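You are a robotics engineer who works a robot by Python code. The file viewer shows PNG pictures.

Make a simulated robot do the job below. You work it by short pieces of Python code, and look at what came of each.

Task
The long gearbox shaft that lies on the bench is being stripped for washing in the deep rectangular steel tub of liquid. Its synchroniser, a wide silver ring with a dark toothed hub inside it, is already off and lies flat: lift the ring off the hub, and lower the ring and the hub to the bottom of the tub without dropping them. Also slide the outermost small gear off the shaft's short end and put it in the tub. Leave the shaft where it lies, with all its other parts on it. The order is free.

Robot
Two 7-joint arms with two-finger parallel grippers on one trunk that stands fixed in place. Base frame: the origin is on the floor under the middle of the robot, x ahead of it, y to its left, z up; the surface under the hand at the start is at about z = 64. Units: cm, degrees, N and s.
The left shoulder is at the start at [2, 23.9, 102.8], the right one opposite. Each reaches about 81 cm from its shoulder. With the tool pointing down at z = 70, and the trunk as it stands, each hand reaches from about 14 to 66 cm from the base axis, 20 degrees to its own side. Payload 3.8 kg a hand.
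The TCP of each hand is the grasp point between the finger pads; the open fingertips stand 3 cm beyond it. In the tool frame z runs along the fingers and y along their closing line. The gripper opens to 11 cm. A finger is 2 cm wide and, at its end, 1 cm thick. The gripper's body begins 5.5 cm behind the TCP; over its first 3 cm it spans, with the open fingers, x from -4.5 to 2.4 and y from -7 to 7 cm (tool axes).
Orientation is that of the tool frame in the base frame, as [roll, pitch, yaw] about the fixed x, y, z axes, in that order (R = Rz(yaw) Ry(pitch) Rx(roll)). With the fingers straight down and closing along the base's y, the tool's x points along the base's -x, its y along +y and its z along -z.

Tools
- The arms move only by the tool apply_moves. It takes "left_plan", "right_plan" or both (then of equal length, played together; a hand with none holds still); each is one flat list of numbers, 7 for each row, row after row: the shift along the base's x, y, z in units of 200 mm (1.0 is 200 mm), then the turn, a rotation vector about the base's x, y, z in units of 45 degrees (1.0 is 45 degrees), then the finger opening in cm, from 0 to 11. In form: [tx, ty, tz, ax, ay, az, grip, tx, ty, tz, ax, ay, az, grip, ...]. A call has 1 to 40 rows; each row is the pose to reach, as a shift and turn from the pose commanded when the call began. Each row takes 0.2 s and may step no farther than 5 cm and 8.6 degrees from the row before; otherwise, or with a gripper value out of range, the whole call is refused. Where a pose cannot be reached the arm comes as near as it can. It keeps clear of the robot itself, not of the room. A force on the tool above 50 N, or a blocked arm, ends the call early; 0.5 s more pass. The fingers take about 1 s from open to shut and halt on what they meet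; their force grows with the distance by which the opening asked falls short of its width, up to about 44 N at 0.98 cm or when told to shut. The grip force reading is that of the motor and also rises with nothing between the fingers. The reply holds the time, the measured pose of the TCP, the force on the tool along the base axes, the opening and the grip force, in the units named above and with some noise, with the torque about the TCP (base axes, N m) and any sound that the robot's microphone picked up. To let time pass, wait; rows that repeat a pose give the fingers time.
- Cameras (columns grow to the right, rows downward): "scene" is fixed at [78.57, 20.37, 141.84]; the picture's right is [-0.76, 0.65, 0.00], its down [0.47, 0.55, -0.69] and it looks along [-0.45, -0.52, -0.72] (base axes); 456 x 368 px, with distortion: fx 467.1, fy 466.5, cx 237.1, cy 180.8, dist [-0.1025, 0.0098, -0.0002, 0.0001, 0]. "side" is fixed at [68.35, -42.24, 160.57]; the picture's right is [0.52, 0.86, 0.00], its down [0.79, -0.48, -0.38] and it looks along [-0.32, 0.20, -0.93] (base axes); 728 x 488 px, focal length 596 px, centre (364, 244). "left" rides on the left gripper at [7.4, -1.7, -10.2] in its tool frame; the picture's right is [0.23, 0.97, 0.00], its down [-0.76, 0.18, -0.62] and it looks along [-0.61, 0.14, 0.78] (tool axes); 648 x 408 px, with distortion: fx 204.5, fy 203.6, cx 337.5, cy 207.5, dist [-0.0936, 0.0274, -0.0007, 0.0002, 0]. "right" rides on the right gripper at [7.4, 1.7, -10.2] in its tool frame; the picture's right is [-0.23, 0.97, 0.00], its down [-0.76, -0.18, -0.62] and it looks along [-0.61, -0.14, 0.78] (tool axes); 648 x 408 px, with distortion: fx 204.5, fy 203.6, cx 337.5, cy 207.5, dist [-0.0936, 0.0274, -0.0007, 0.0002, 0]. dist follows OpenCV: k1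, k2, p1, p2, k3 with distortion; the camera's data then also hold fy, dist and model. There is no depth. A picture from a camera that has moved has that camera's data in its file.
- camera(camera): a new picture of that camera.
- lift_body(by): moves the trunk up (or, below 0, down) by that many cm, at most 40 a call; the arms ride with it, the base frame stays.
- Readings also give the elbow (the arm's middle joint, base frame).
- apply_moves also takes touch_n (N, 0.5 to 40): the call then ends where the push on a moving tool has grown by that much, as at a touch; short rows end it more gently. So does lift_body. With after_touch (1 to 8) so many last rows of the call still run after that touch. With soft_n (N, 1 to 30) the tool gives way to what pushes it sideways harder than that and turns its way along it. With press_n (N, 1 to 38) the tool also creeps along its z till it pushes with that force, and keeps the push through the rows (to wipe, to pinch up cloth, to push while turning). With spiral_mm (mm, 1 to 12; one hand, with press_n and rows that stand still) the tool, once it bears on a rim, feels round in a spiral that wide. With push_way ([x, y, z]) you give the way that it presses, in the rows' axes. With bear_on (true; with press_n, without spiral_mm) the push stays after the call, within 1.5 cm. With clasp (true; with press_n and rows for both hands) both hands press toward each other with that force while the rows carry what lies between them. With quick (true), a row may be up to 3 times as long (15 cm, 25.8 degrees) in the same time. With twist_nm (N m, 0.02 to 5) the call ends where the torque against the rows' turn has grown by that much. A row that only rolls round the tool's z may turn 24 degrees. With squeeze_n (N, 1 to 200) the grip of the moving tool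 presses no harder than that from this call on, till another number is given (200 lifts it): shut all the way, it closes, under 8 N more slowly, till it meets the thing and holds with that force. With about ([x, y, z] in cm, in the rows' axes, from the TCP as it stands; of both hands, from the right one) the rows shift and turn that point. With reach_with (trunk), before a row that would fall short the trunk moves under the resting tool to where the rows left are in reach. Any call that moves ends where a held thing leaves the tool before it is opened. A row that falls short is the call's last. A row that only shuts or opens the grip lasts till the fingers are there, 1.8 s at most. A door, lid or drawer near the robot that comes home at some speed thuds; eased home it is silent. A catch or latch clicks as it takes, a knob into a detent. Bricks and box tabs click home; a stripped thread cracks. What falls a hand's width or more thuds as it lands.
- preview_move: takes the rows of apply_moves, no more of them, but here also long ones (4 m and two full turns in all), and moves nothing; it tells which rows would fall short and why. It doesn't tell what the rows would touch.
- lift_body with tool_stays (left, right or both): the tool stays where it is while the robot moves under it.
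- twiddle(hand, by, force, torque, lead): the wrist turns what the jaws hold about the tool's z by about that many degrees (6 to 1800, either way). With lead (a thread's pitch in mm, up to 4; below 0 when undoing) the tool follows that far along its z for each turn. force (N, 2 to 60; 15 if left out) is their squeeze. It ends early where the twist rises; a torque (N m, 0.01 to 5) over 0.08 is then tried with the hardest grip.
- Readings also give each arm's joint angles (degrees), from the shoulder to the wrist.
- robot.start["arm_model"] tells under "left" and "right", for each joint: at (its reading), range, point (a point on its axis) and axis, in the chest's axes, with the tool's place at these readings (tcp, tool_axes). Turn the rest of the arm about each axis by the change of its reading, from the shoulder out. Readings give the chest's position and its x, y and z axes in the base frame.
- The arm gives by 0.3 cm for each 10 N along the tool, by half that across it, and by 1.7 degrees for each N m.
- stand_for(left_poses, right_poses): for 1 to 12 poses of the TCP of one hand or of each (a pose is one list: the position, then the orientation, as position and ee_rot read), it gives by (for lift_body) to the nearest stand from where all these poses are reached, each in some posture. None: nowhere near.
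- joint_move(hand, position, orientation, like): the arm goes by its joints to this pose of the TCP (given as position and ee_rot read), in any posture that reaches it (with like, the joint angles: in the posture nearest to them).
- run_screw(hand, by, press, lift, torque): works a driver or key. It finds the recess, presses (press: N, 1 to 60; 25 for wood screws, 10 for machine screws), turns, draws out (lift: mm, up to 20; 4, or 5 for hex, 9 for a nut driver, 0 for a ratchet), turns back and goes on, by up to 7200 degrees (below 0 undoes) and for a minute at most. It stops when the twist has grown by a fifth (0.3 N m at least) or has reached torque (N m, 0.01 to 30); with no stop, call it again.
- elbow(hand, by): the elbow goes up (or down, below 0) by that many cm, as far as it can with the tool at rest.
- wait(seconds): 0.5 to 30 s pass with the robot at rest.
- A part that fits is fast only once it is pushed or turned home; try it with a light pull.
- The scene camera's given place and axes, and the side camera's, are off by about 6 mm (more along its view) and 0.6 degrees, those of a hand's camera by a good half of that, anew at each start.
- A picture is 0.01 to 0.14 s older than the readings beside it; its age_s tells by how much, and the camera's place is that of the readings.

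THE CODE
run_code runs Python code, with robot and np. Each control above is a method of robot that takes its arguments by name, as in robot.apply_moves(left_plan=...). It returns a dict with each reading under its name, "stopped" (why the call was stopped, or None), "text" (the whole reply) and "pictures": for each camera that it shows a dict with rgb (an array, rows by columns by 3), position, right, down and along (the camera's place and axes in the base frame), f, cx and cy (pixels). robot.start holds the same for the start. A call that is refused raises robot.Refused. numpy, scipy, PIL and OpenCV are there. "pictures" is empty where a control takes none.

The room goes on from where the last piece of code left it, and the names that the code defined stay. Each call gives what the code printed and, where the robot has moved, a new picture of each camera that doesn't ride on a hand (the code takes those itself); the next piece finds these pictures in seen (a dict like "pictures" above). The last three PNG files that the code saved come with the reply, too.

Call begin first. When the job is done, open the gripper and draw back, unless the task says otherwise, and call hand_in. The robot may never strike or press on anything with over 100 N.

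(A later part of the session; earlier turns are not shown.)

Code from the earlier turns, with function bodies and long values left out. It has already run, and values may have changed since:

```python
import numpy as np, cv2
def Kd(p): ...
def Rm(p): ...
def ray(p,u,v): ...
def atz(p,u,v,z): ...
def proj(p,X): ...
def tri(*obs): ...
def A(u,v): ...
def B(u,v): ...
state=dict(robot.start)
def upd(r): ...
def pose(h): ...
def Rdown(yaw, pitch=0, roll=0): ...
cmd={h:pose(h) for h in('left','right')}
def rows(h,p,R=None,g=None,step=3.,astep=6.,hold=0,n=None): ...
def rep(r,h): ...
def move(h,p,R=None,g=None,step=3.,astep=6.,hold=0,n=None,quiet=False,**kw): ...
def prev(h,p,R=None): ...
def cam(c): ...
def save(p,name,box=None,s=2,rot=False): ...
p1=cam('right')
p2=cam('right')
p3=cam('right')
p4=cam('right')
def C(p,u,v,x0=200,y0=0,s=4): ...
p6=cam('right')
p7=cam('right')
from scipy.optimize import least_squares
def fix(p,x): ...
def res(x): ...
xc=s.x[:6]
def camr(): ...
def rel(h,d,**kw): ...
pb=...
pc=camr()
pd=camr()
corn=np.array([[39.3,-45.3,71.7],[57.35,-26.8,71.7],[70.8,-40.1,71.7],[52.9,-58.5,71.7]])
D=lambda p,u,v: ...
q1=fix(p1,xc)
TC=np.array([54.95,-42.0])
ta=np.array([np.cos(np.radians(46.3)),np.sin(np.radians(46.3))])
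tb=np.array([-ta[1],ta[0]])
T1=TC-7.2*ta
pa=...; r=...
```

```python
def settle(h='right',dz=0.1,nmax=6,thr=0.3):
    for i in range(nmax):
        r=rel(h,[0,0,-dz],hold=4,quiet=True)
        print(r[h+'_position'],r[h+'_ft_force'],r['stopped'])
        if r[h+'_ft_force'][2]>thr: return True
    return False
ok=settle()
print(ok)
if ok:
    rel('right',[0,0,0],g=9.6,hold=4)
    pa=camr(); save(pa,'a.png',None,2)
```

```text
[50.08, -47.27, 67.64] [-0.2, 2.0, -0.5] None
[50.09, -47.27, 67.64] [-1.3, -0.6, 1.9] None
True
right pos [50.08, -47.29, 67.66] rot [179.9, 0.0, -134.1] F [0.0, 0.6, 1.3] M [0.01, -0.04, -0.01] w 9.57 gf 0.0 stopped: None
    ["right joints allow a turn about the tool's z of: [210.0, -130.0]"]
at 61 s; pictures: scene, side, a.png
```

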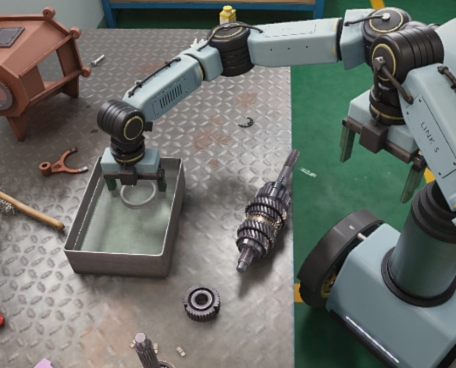

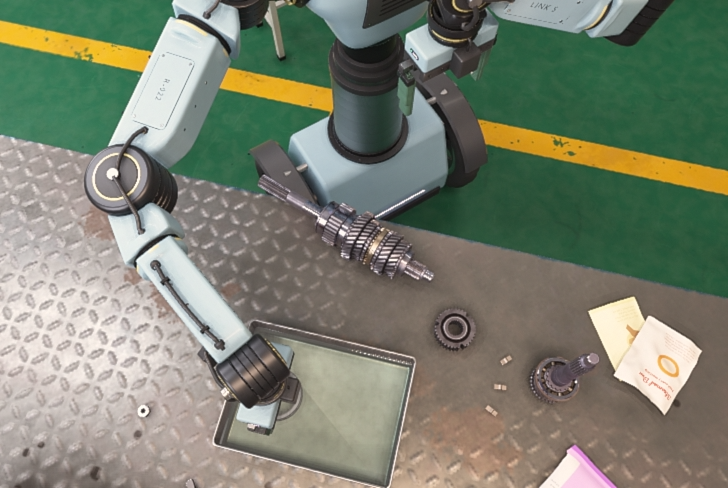

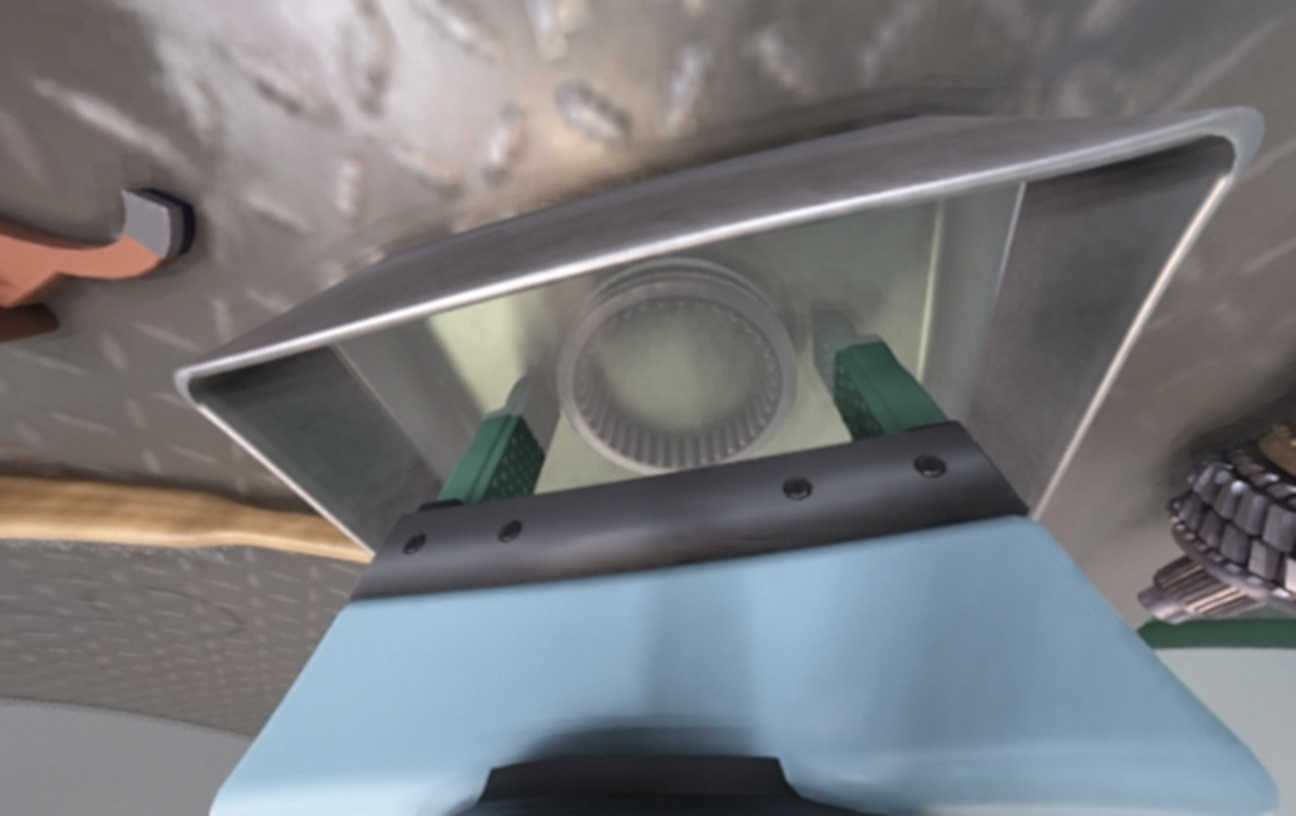

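```python
rel('right',[0,0,5],step=0.6)
move('right',[*T1,78.5],step=1.2,hold=1)
upd(robot.wait(seconds=2))
pa=camr(); save(pa,'b.png',None,2)
move('right',[55.8,-17.65,78.5],Rdown(45),step=2.5,hold=1)
move('right',[55.8,-17.65,71],Rdown(45),step=1.5,g=9,hold=3)
pa=camr(); save(pa,'a.png',(200,50,500,310),4)
```

```text
right pos [50.01, -47.21, 72.28] rot [180.0, 0.0, -134.1] F [0.7, 0.7, -0.7] M [-0.01, 0.02, -0.05] w 9.57 gf 0.1 stopped: None
    ["right joints allow a turn about the tool's z of: [210.0, -130.0]"]
right pos [49.96, -47.14, 78.51] rot [179.9, 0.0, -134.1] F [0.9, 1.1, 0.8] M [0.0, -0.01, 0.01] w 9.57 gf 0.0 stopped: None
    ["right joints allow a turn about the tool's z of: [210.0, -130.0]"]
right pos [55.72, -17.55, 78.42] rot [-179.9, 0.0, -135.2] F [0.1, 0.2, 0.6] M [0.01, 0.02, 0.0] w 9.57 gf 0.1 stopped: None
    ["right joints allow a turn about the tool's z of: [180.0, -170.0]"]
right pos [55.92, -17.48, 71.0] rot [-179.9, 0.0, -135.2] F [-0.3, -0.2, -0.2] M [-0.02, 0.03, 0.02] w 8.97 gf 0.0 stopped: None
    ["right joints allow a turn about the tool's z of: [180.0, -170.0]"]
at 71 s; pictures: scene, side, b.png, a.png
```

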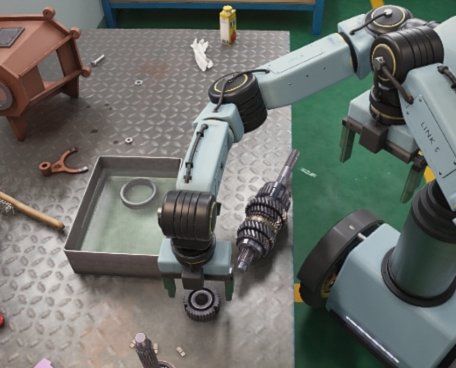

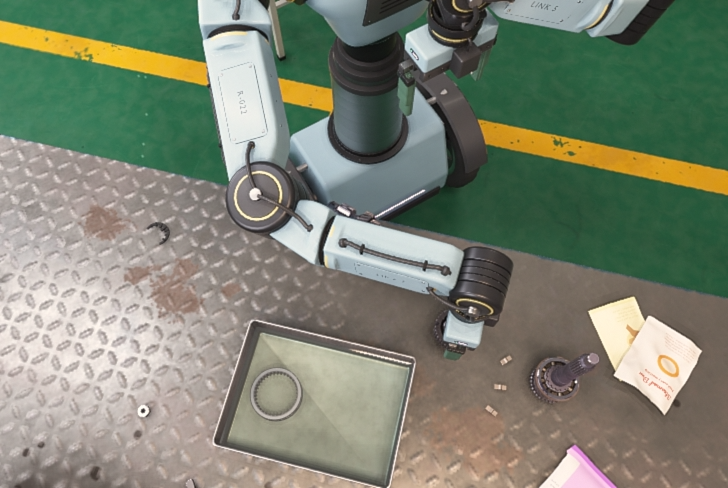

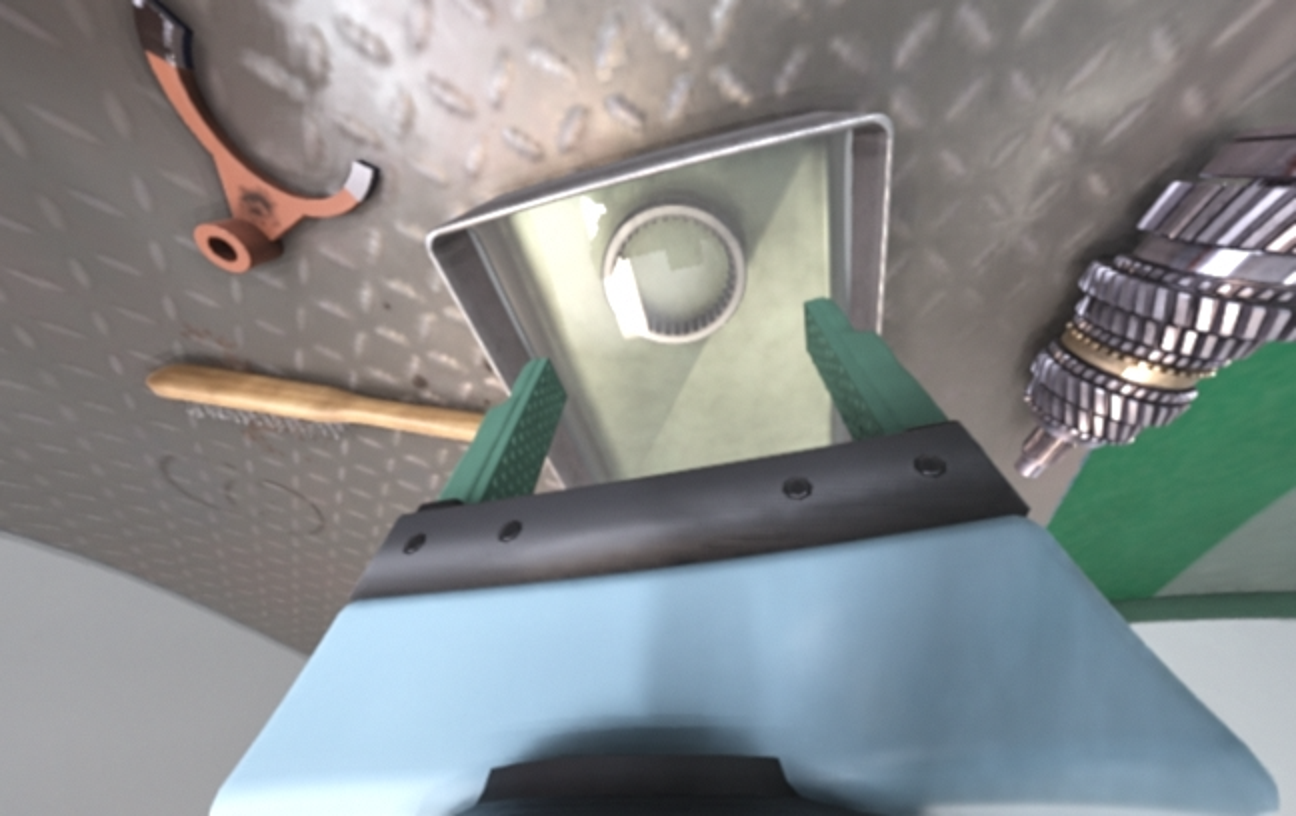

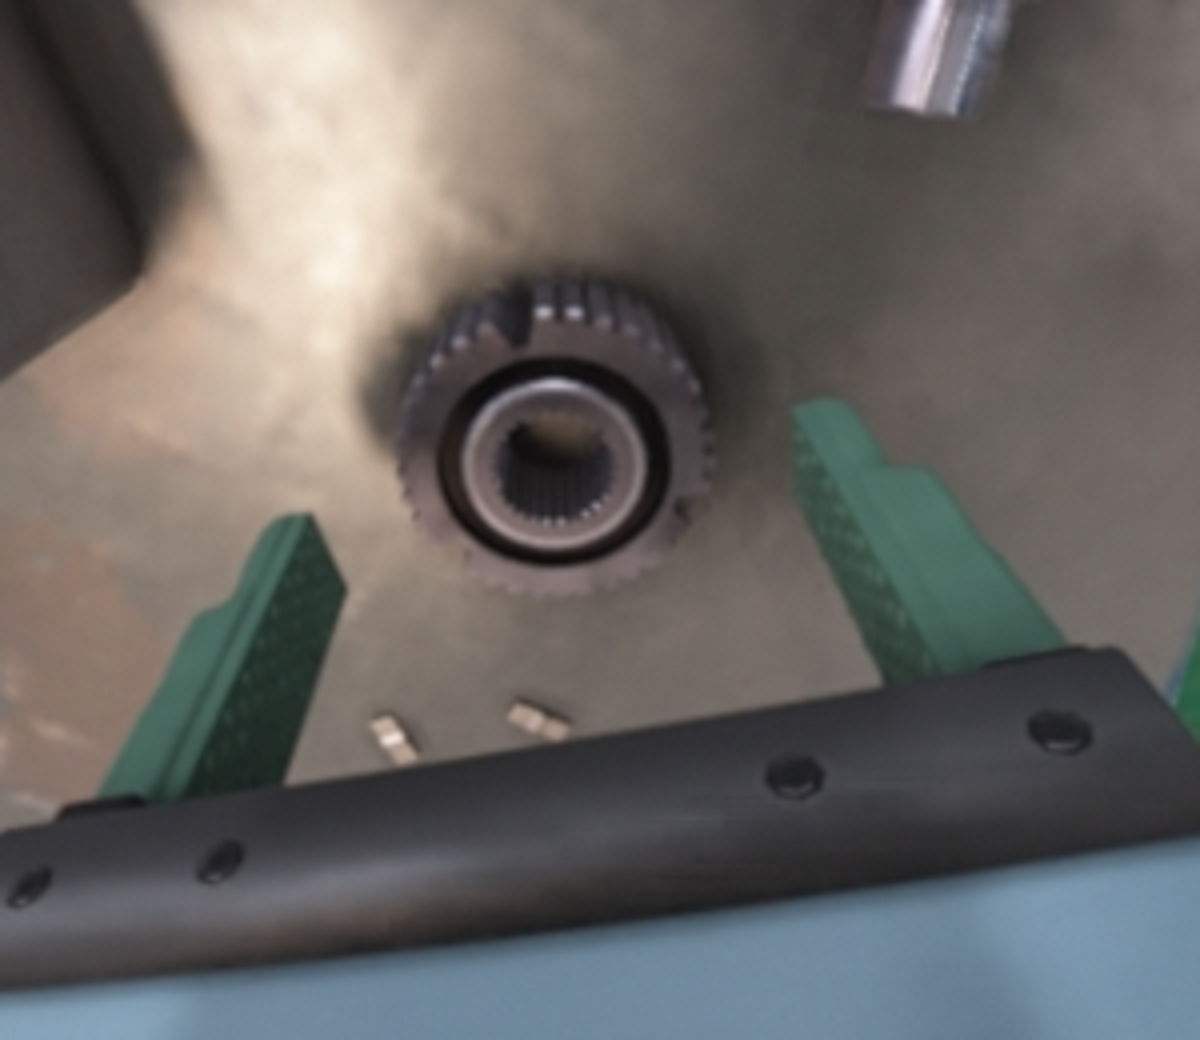

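```python
hc=atz(*C(pa,556,463,200,50),66.1); print(hc)
cmd['right']=pose('right')
r=move('right',[hc[0],hc[1],67.3],Rdown(45),step=0.5,touch_n=4,hold=1)
rel('right',[0,0,0],g=7.2,hold=2)
rel('right',[0,0,0],g=0,hold=5,squeeze_n=30)
pa=camr(); save(pa,'a.png',(200,50,500,310),3)
rel('right',[0,0,2],step=0.3,hold=4)
pa=camr(); save(pa,'b.png',(200,50,500,310),3)
```

```text
[ 55.54392875 -17.64783566  66.1       ]
right pos [55.47, -17.76, 67.34] rot [-179.9, 0.1, -135.2] F [-0.7, 0.1, -0.4] M [-0.02, 0.02, 0.02] w 8.97 gf 0.0 stopped: None
    ["right joints allow a turn about the tool's z of: [220.0, -170.0]"]
right pos [55.47, -17.75, 67.34] rot [-179.9, 0.1, -135.2] F [-0.1, -0.5, 0.4] M [-0.02, -0.01, 0.01] w 7.18 gf 0.0 stopped: None
    ["right joints allow a turn about the tool's z of: [220.0, -170.0]"]
right pos [55.47, -17.76, 67.34] rot [-179.9, 0.1, -135.2] F [-0.8, 0.1, 0.6] M [-0.02, -0.01, -0.05] w 6.59 gf 27.1 stopped: None
    ["right joints allow a turn about the tool's z of: [220.0, -170.0]"]
right pos [55.4, -17.82, 69.17] rot [-179.9, 0.0, -135.2] F [0.2, -0.1, -4.1] M [-0.04, 0.03, -0.04] w 6.59 gf 28.2 stopped: None
    ["right joints allow a turn about the tool's z of: [180.0, -170.0]"]
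at 79 s; pictures: scene, side, a.png, b.png
```

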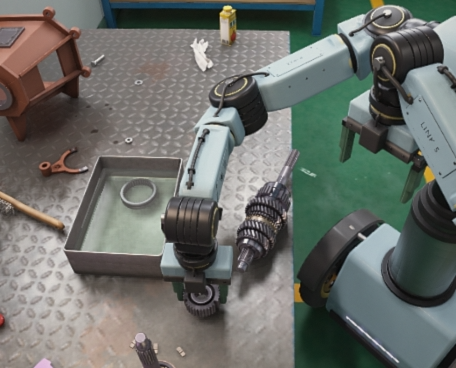

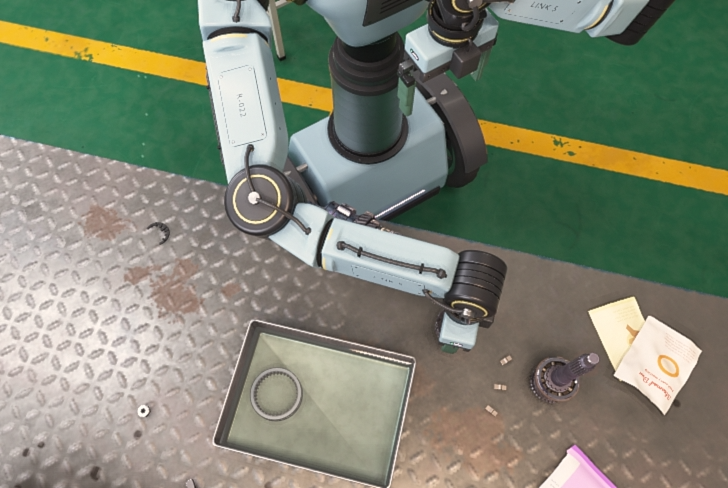

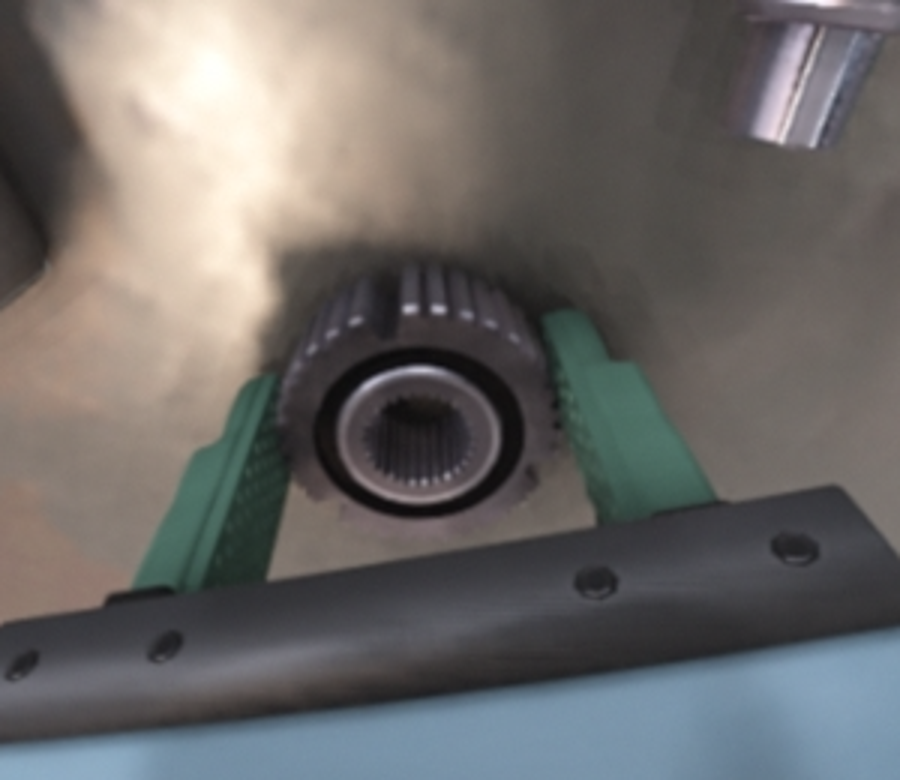

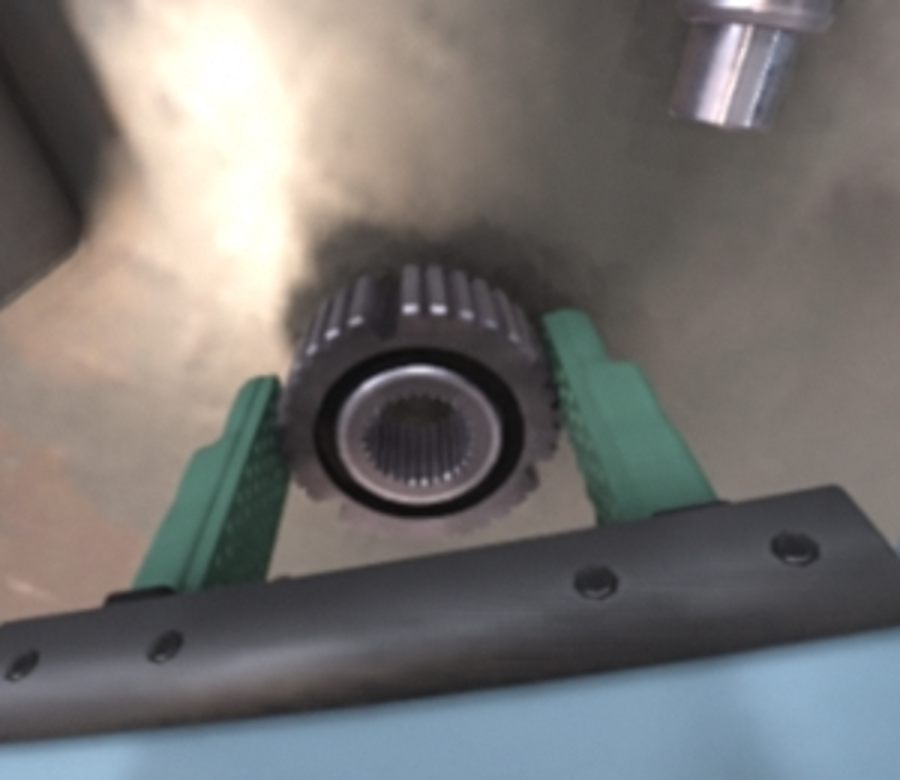

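```python
cmd['right']=(pose('right')[0],cmd['right'][1])
rel('right',[0,0,10],step=1.2)
T2=TC+1.0*ta+1.7*tb
move('right',[*T2,79],Rdown(46),step=1.8,hold=2)
pa=camr(); save(pa,'a.png',None,2)
r=move('right',[*T2,68.7],Rdown(46),step=0.5,touch_n=5)
if not r['stopped']:
    r=move('right',[*T2,67.2],Rdown(46),step=0.1,touch_n=4)
    pa=camr(); save(pa,'b.png',None,2)
```

```text
right pos [55.31, -17.87, 79.11] rot [-179.9, 0.0, -135.2] F [-0.2, 0.2, -4.6] M [-0.03, 0.01, 0.01] w 6.59 gf 27.8 stopped: None
    ["right joints allow a turn about the tool's z of: [180.0, -170.0]"]
right pos [54.5, -40.03, 79.05] rot [180.0, 0.2, -134.2] F [-0.6, -0.2, -4.9] M [-0.02, 0.06, 0.01] w 6.59 gf 28.1 stopped: None
    ["right joints allow a turn about the tool's z of: [200.0, -140.0]"]
right pos [54.51, -40.08, 68.8] rot [180.0, 0.1, -134.2] F [0.4, -0.2, -4.6] M [0.0, 0.04, -0.01] w 6.59 gf 28.0 stopped: None
    ["right joints allow a turn about the tool's z of: [200.0, -140.0]"]
right pos [54.34, -40.13, 67.81] rot [-180.0, 0.1, -134.1] F [0.1, 0.0, -2.6] M [-0.08, -0.01, 0.01] w 6.59 gf 27.4 stopped: stopped in row 14 (right hand): the force on the tool changed by as much as was asked; the commanded pose now lies on the row's line, as far along as the tool got
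    ["right joints allow a turn about the tool's z of: [200.0, -140.0]", "stopped in row 14 (right hand): the force on the tool changed by as much as was asked; the commanded pose now lies on the row's line, as far along as the tool got"]
at 92 s; pictures: scene, side, a.png, b.png
```

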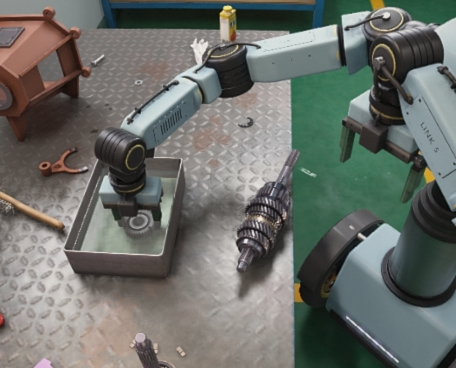

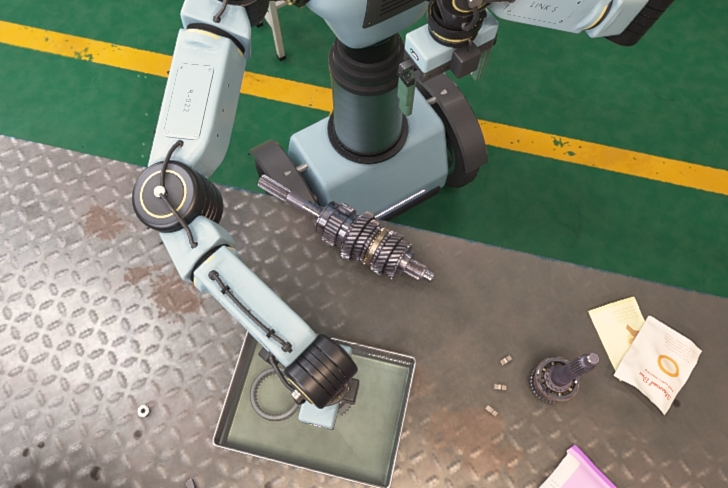

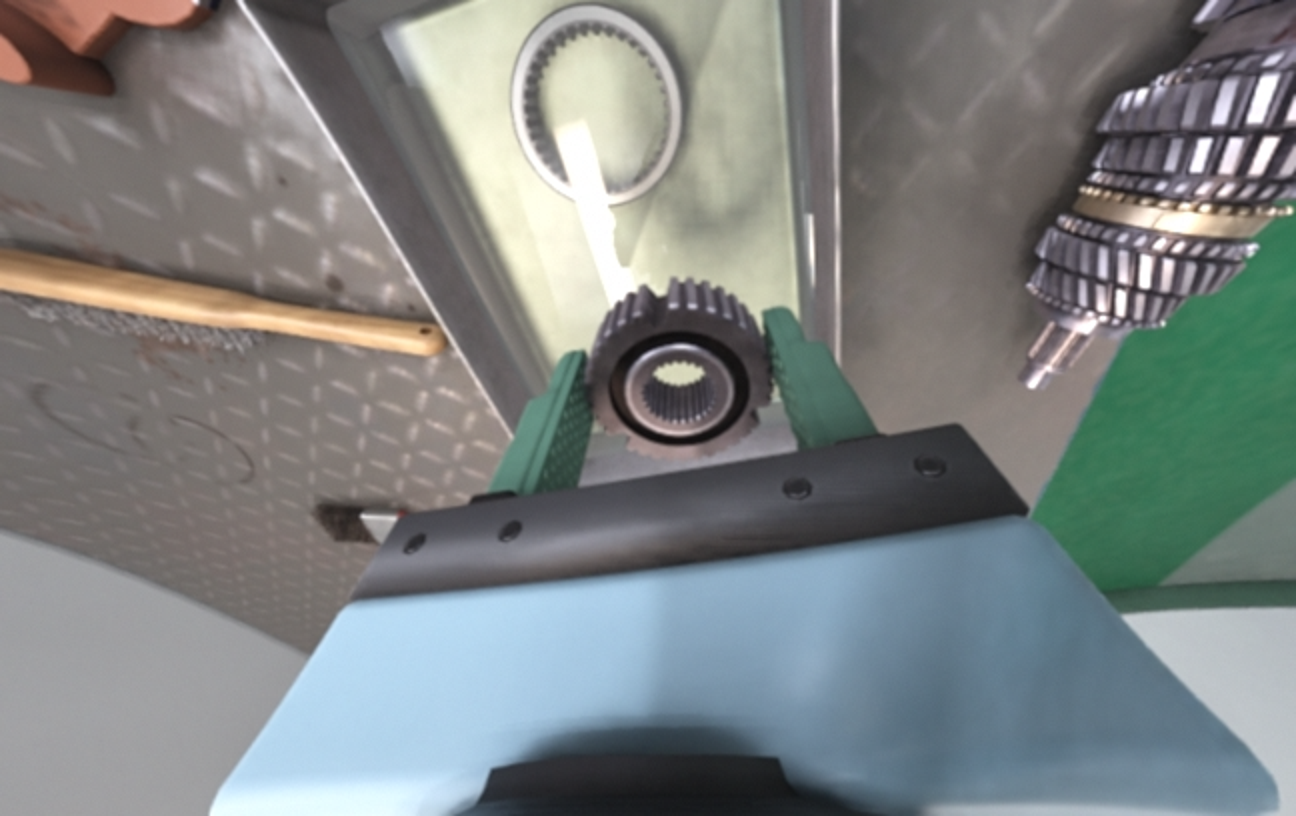

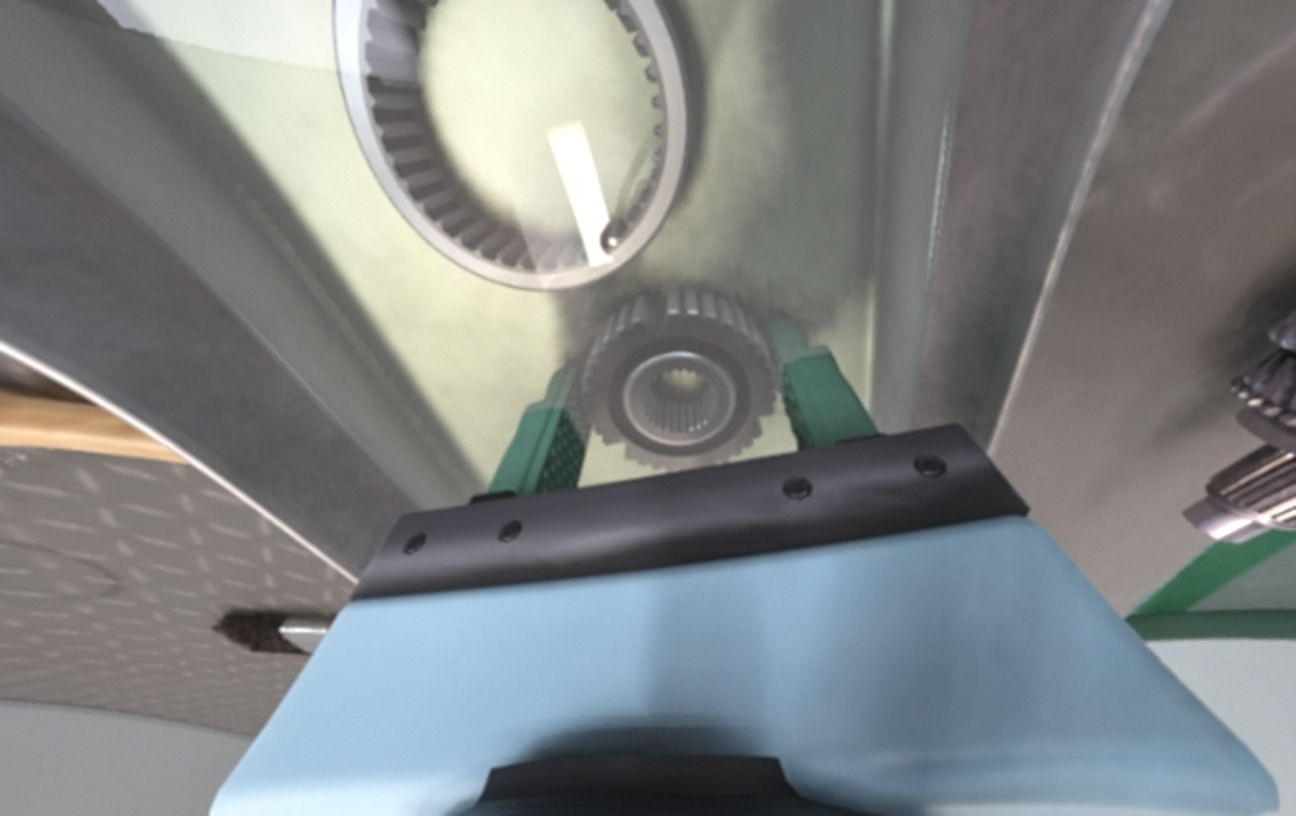

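```python
ok=settle(thr=-0.5)
print(ok)
if ok:
    rel('right',[0,0,0],g=8.2,hold=4)
    rel('right',[0,0,5],step=0.6)
    rel('right',[0,0,7],step=1.2,hold=1)
    upd(robot.wait(seconds=2))
    pa=camr(); save(pa,'a.png',None,2)
```

```text
[54.35, -40.13, 67.81] [-0.9, -0.4, -0.2] None
True
right pos [54.5, -40.17, 67.6] rot [-180.0, 0.1, -134.1] F [0.5, -0.3, -0.1] M [0.01, 0.01, 0.05] w 8.15 gf 0.1 stopped: None
    ["right joints allow a turn about the tool's z of: [200.0, -140.0]"]
right pos [54.61, -40.22, 72.56] rot [179.9, 0.1, -134.2] F [0.9, -0.2, 0.5] M [0.02, -0.02, 0.0] w 8.15 gf 0.0 stopped: None
    ["right joints allow a turn about the tool's z of: [200.0, -140.0]"]
right pos [54.49, -40.0, 79.49] rot [179.9, 0.1, -134.2] F [0.2, -0.2, 0.2] M [-0.02, 0.02, 0.0] w 8.15 gf 0.1 stopped: None
    ["right joints allow a turn about the tool's z of: [200.0, -140.0]"]
at 101 s; pictures: scene, side, a.png
```

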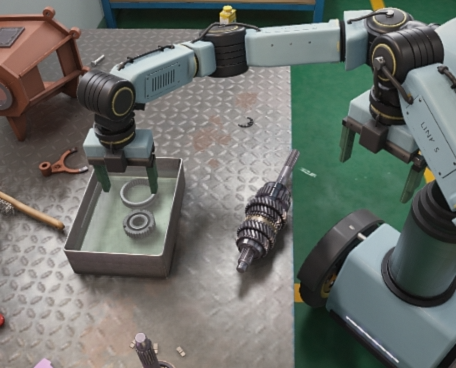

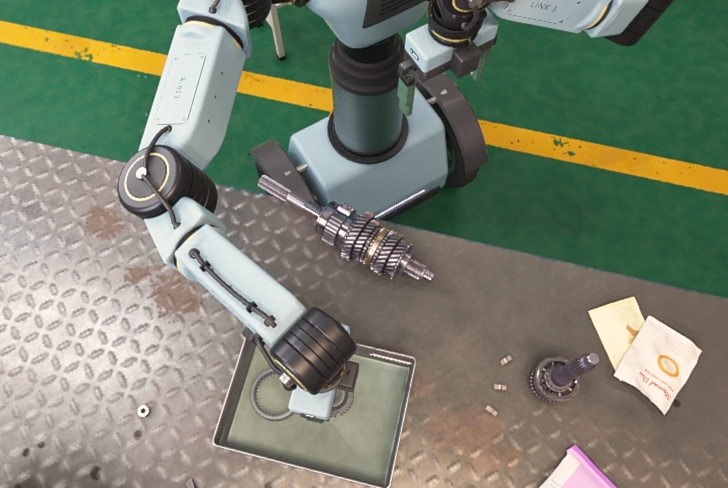

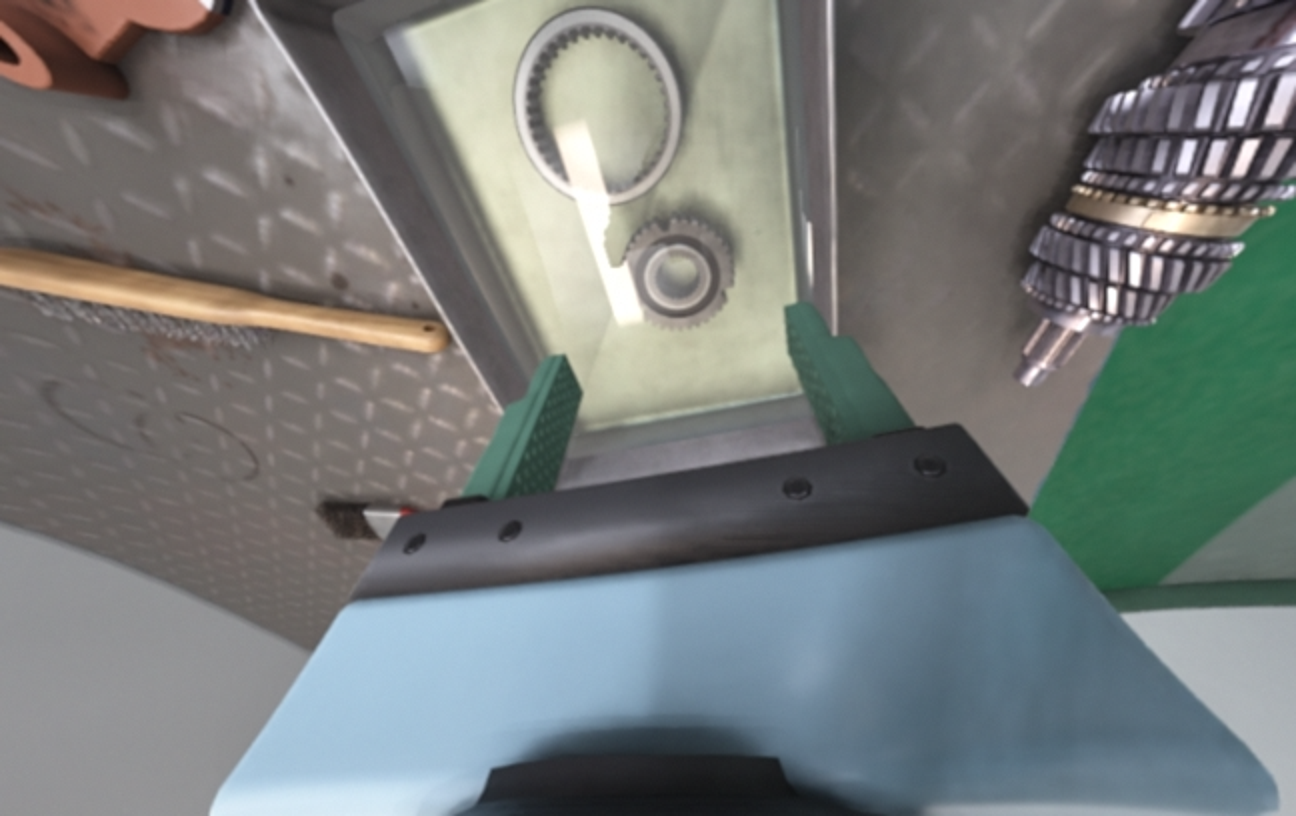

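```python
cmd['right']=pose('right')
move('right',[42,-21,79.5],Rdown(117),g=11,astep=7,hold=1)
move('right',[42,-21,77.5],Rdown(117),hold=3)
g1=camr(); save(g1,'a.png',(180,30,500,230),4)
move('right',[33,-25.5,78],Rdown(117),hold=3)
g2=camr(); save(g2,'b.png',(160,0,640,260),3)
move('right',[42,-19.5,78],Rdown(27),astep=8)
move('right',[42,-19.5,77.5],Rdown(-63),astep=8,hold=3)
g3=camr(); save(g3,'c.png',(180,30,500,230),4)
```

```text
right pos [41.79, -21.21, 79.54] rot [-180.0, 0.1, -62.8] F [-0.3, -0.5, -0.2] M [0.03, 0.01, 0.02] w 10.97 gf 0.0 stopped: None
    ["right joints allow a turn about the tool's z of: [220.0, -110.0]"]
right pos [41.99, -21.06, 77.54] rot [179.9, 0.2, -62.9] F [0.2, -0.7, 1.2] M [0.02, -0.03, 0.01] w 10.97 gf 0.0 stopped: None
    ["right joints allow a turn about the tool's z of: [230.0, -110.0]"]
right pos [33.0, -25.64, 78.01] rot [179.9, 0.2, -63.0] F [-0.6, -0.6, -0.1] M [-0.01, 0.03, -0.01] w 10.97 gf 0.0 stopped: None
    ["right joints allow a turn about the tool's z of: [220.0, -120.0]"]
right pos [41.98, -19.6, 78.06] rot [179.9, 0.0, -153.2] F [0.4, 0.6, -0.3] M [0.02, 0.0, 0.0] w 10.97 gf 0.1 stopped: None
    ["right joints allow a turn about the tool's z of: [130.0, -210.0]"]
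right pos [41.94, -19.69, 77.63] rot [-179.7, 0.0, 117.3] F [-0.6, 1.3, 0.4] M [0.01, 0.01, 0.01] w 10.97 gf 0.2 stopped: None
    ["right joints allow a turn about the tool's z of: [40.0, -300.0]"]
at 111 s; pictures: scene, side, a.png, b.png, c.png
```

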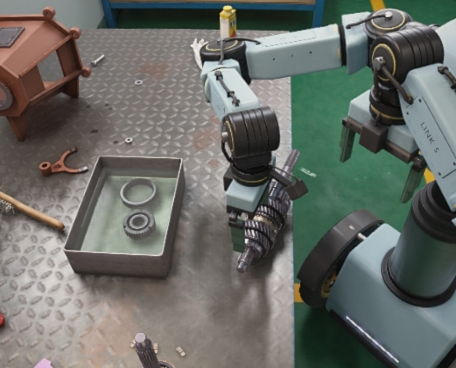

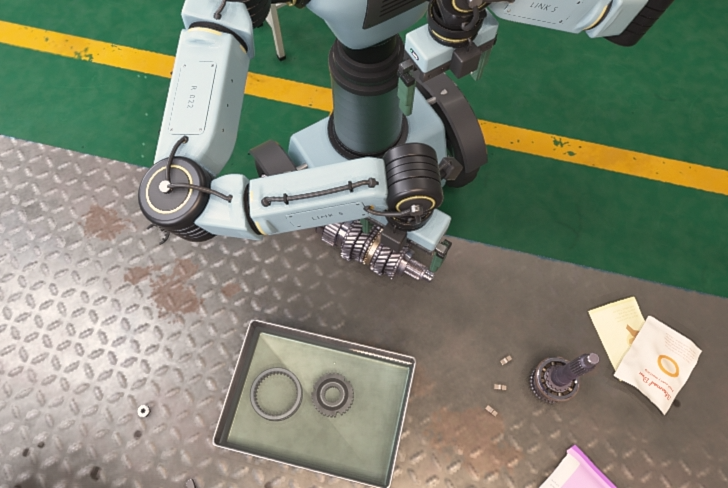

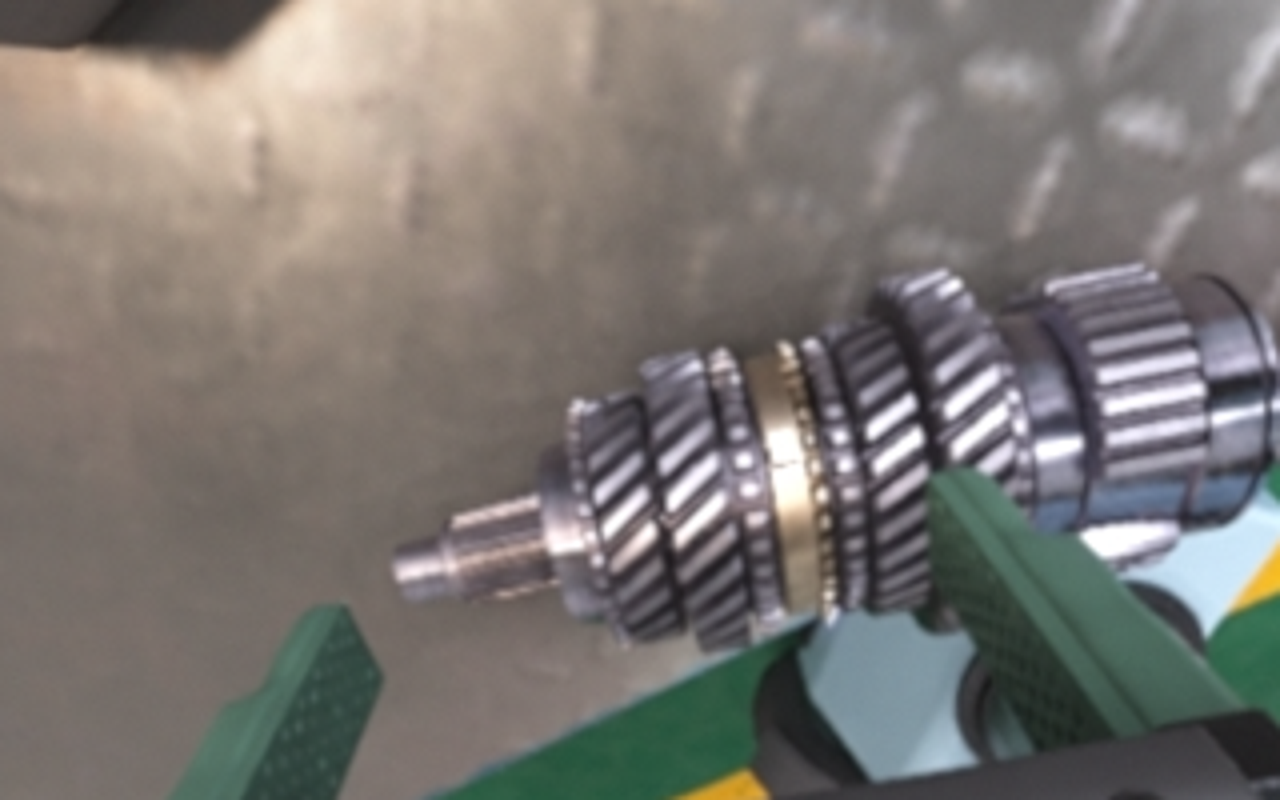

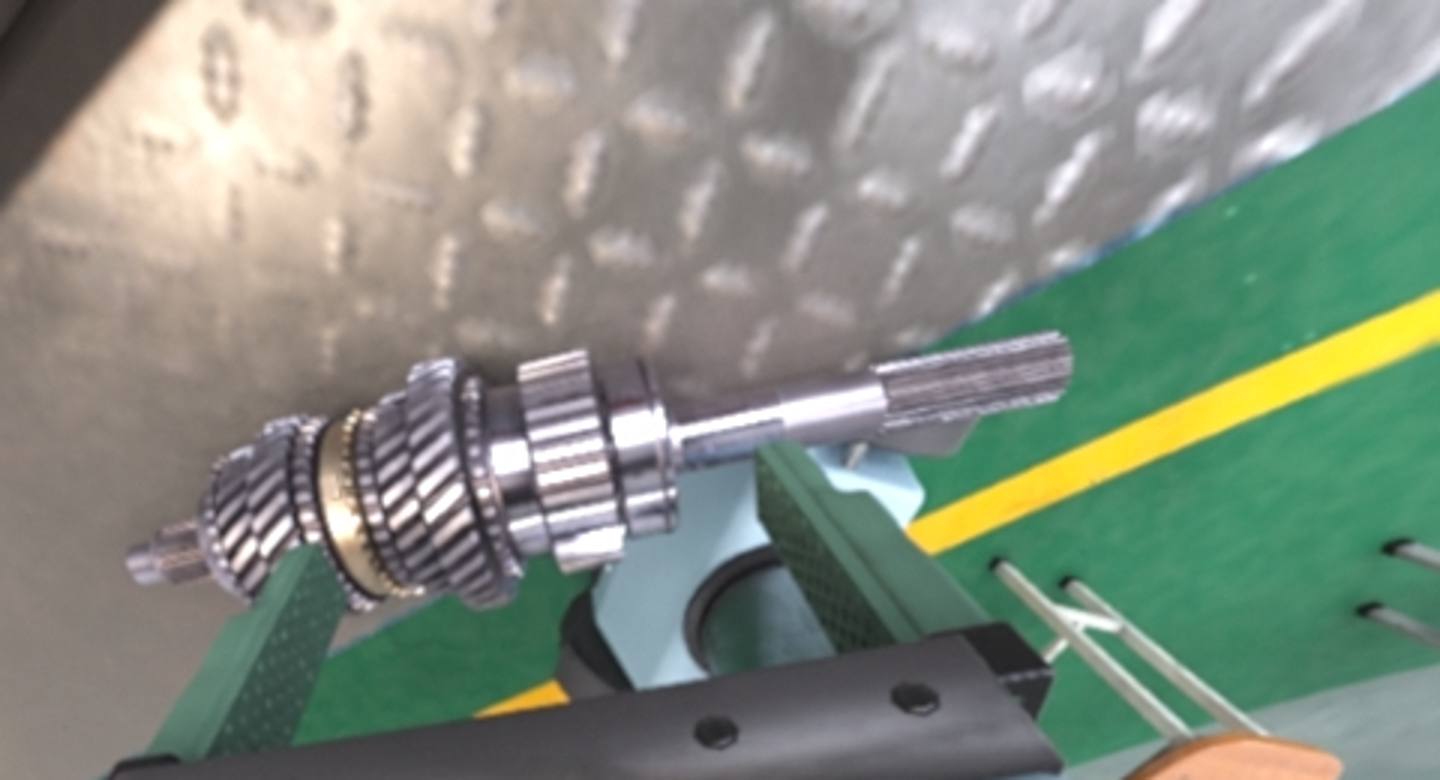

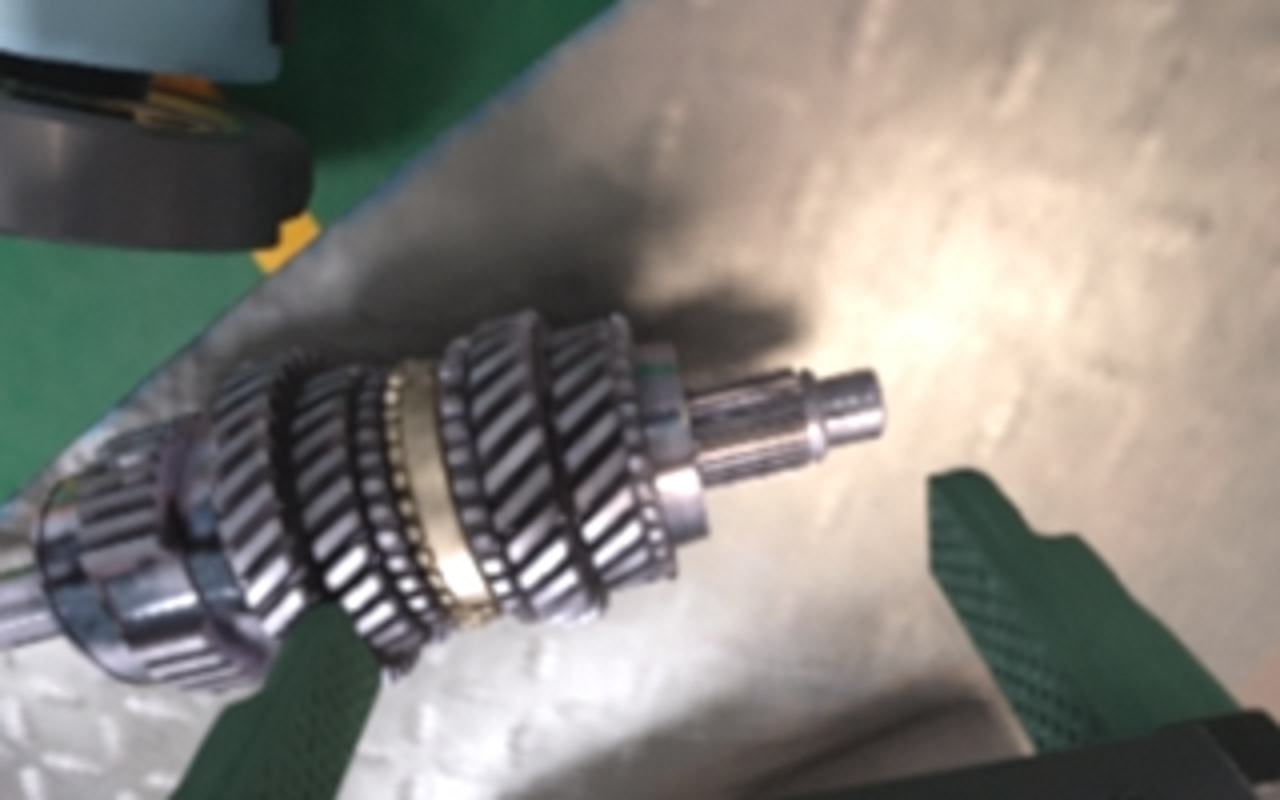

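```python
G1=lambda u,v:C(g1,u,v,180,30,4);G3=lambda u,v:C(g3,u,v,180,30,4);G2=lambda u,v:C(g2,u,v,160,0,3)
q2,q3,q4=[fix(p,xc) for p in(p2,p3,p4)]
sil={'pilot':[G1(400,547),G1(408,602),G1(435,539),G1(445,596),G3(868,370),G3(880,433),G3(825,379),G3(835,443),C(q3,620,175),C(q3,630,235),C(q3,717,155),C(q3,718,225),C(q2,525,585),C(q2,592,590),C(q4,680,630),C(q4,743,620)],
'spline':[G1(460,513),G1(470,602),G1(535,492),G1(553,588),G3(800,370),G3(815,461),G3(692,391),G3(705,486),C(q3,555,10),C(q3,578,125),C(q3,735,10),C(q3,737,90),C(q4,643,510),C(q4,652,580),C(q4,749,490),C(q4,752,565)],
'cone':[G1(545,453),G1(572,613),G3(668,344),G3(706,536),C(q2,410,440),C(q2,612,395),C(q4,583,475),C(q4,792,440)],
'gear':[G1(590,399),G1(638,395),G1(630,643),G1(683,632),G3(552,329),G3(605,318),G3(608,590),G3(660,579),C(q2,334,330),C(q2,355,390),C(q2,646,250),C(q2,652,310),C(q4,523,380),C(q4,535,440),C(q4,828,315),C(q4,830,375)],
'next':[G1(645,360),G1(698,350),G1(700,651),G1(748,646),G3(532,311),G3(600,616),C(q2,272,245),C(q2,298,315),C(q2,657,135),C(q2,666,205),C(q4,474,295),C(q4,492,365),C(q4,858,205),C(q4,853,280)],
'long':[G2(700,398),G2(700,467),G2(865,373),G2(870,434)],
'lspl':[G2(885,366),G2(895,428),G2(1055,332),G2(1058,400)]}
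def axis(x):
    a=np.array([np.cos(np.radians(x[2])),np.sin(np.radians(x[2])),np.tan(np.radians(x[3]))]);a/=np.linalg.norm(a)
    return np.array([47.28,x[0],x[1]]),a
def dd(o_,P,a):
    o,w=ray(*o_);n=np.cross(w,a);n/=np.linalg.norm(n)
    t=np.linalg.lstsq(np.c_[w,-a],P-o,rcond=None)[0]
    return abs((P-o)@n),t[1]
def res2(x):
    P,a=axis(x);return np.array([dd(o,P,a)[0]-x[4+i] for i,k in enumerate(sil) for o in sil[k]])
s2=least_squares(res2,[-16.74,68.1,27.3,0,.8,1.2,2.3,3.2,3.8,1,1.1]);print(s2.x.round(2),np.std(s2.fun))
P,a=axis(s2.x)
for k in sil: print(k,[round(dd(o,P,a)[1],2) for o in sil[k]])
print('tip',dd(G1(393,575),P,a),dd(G3(884,400),P,a),'far',dd(G2(1062,365),P,a))
```

```text
[-16.64  67.93  27.61  -0.12   0.76   1.2    2.25   3.17   3.74   1.06
   1.05] 0.09978954642429774
pilot [np.float64(-0.25), np.float64(-0.07), np.float64(-1.28), np.float64(-1.15), np.float64(-0.15), np.float64(-0.08), np.float64(-1.18), np.float64(-1.18), np.float64(-1.16), np.float64(-0.3), np.float64(-1.08), np.float64(-0.13), np.float64(-0.92), np.float64(-0.35), np.float64(-0.6), np.float64(-0.58)]
spline [np.float64(-2.15), np.float64(-1.81), np.float64(-4.27), np.float64(-4.16), np.float64(-1.73), np.float64(-1.72), np.float64(-4.34), np.float64(-4.46), np.float64(-3.37), np.float64(-1.96), np.float64(-2.73), np.float64(-1.81), np.float64(-3.8), np.float64(-2.07), np.float64(-3.79), np.float64(-1.99)]
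cone [np.float64(-4.79), np.float64(-4.53), np.float64(-4.68), np.float64(-4.67), np.float64(-4.86), np.float64(-4.62), np.float64(-4.93), np.float64(-4.75)]
gear [np.float64(-6.26), np.float64(-7.45), np.float64(-5.92), np.float64(-7.35), np.float64(-7.26), np.float64(-5.99), np.float64(-7.36), np.float64(-6.0), np.float64(-7.29), np.float64(-6.13), np.float64(-7.12), np.float64(-6.06), np.float64(-7.18), np.float64(-5.95), np.float64(-7.08), np.float64(-5.96)]
next [np.float64(-7.81), np.float64(-9.11), np.float64(-7.7), np.float64(-8.95), np.float64(-7.6), np.float64(-7.68), np.float64(-8.95), np.float64(-7.73), np.float64(-8.87), np.float64(-7.77), np.float64(-8.96), np.float64(-7.64), np.float64(-8.82), np.float64(-7.61)]
long [np.float64(-22.69), np.float64(-22.33), np.float64(-28.13), np.float64(-28.08)]
lspl [np.float64(-28.79), np.float64(-28.93), np.float64(-34.27), np.float64(-34.3)]
tip (np.float64(0.06994866255444834), np.float64(0.16459016278657262)) (np.float64(0.0783994537802044), np.float64(0.12693056567328198)) far (np.float64(0.04423561127574884), np.float64(-34.49569728326781))
at 111 s; pictures: none, as the robot has not moved
```

```python
HD=27.6; ax=np.array([np.cos(np.radians(HD)),np.sin(np.radians(HD)),0]); lat=np.array([-ax[1],ax[0],0]); P[2]=67.95
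def S(s,dz=0,b=0): return P+s*ax+b*lat+[0,0,dz]
def toS(X): d=np.array(X)-P; return np.array([d@ax,d@lat,d[2]]).round(2)
def fine(h,p,R,n=2):
    for i in range(n):
        pm,Rm_=pose(h)
        if np.linalg.norm(pm-p)<0.06 and (R*Rm_.inv()).magnitude()<0.004: break
        cmd[h]=(pm,Rm_); move(h,p,R,hold=2,quiet=True)
    print('fine',toS(pose(h)[0]),state[h+'_ee_rot'],state[h+'_ft_force'])
cmd['right']=pose('right')
move('right',S(-6.15,9.5),Rdown(HD),astep=8,g=9.5,hold=1)
move('right',S(-6.15,5),Rdown(HD),step=0.8,touch_n=4,hold=1)
fine('right',S(-6.15,5),Rdown(HD))
pa=camr(); save(pa,'a.png',(200,30,500,290),4)
r=move('right',S(-6.15,1.0),Rdown(HD),step=0.5,touch_n=4,hold=1)
fine('right',S(-6.15,1.0),Rdown(HD))
pb=camr(); save(pb,'b.png',(200,30,500,290),4)
sv=cam('scene'); save(sv,'c.png',(190,160,320,290),8)
```

```text
right pos [41.87, -19.31, 77.43] rot [179.9, 0.2, -152.4] F [-0.7, -0.5, 0.5] M [-0.03, 0.02, -0.01] w 9.58 gf 0.1 stopped: None
    ["right joints allow a turn about the tool's z of: [130.0, -200.0]"]
right pos [41.9, -19.5, 72.89] rot [179.9, 0.1, -152.6] F [-0.1, -0.4, -1.1] M [-0.02, 0.01, 0.0] w 9.58 gf 0.0 stopped: None
    ["right joints allow a turn about the tool's z of: [140.0, -210.0]"]
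fine [-6.04 -0.07  5.  ] [179.9, 0.1, -152.1] [0.3, 0.0, 0.8]
right pos [41.91, -19.53, 68.93] rot [179.9, 0.0, -152.1] F [0.3, 0.8, 0.3] M [-0.03, -0.04, 0.01] w 9.58 gf 0.1 stopped: None
    ["right joints allow a turn about the tool's z of: [140.0, -200.0]"]
fine [-6.12  0.02  1.02] [180.0, 0.2, -152.2] [0.3, -1.4, -0.6]
at 121 s; pictures: scene, side, a.png, b.png, c.png
```

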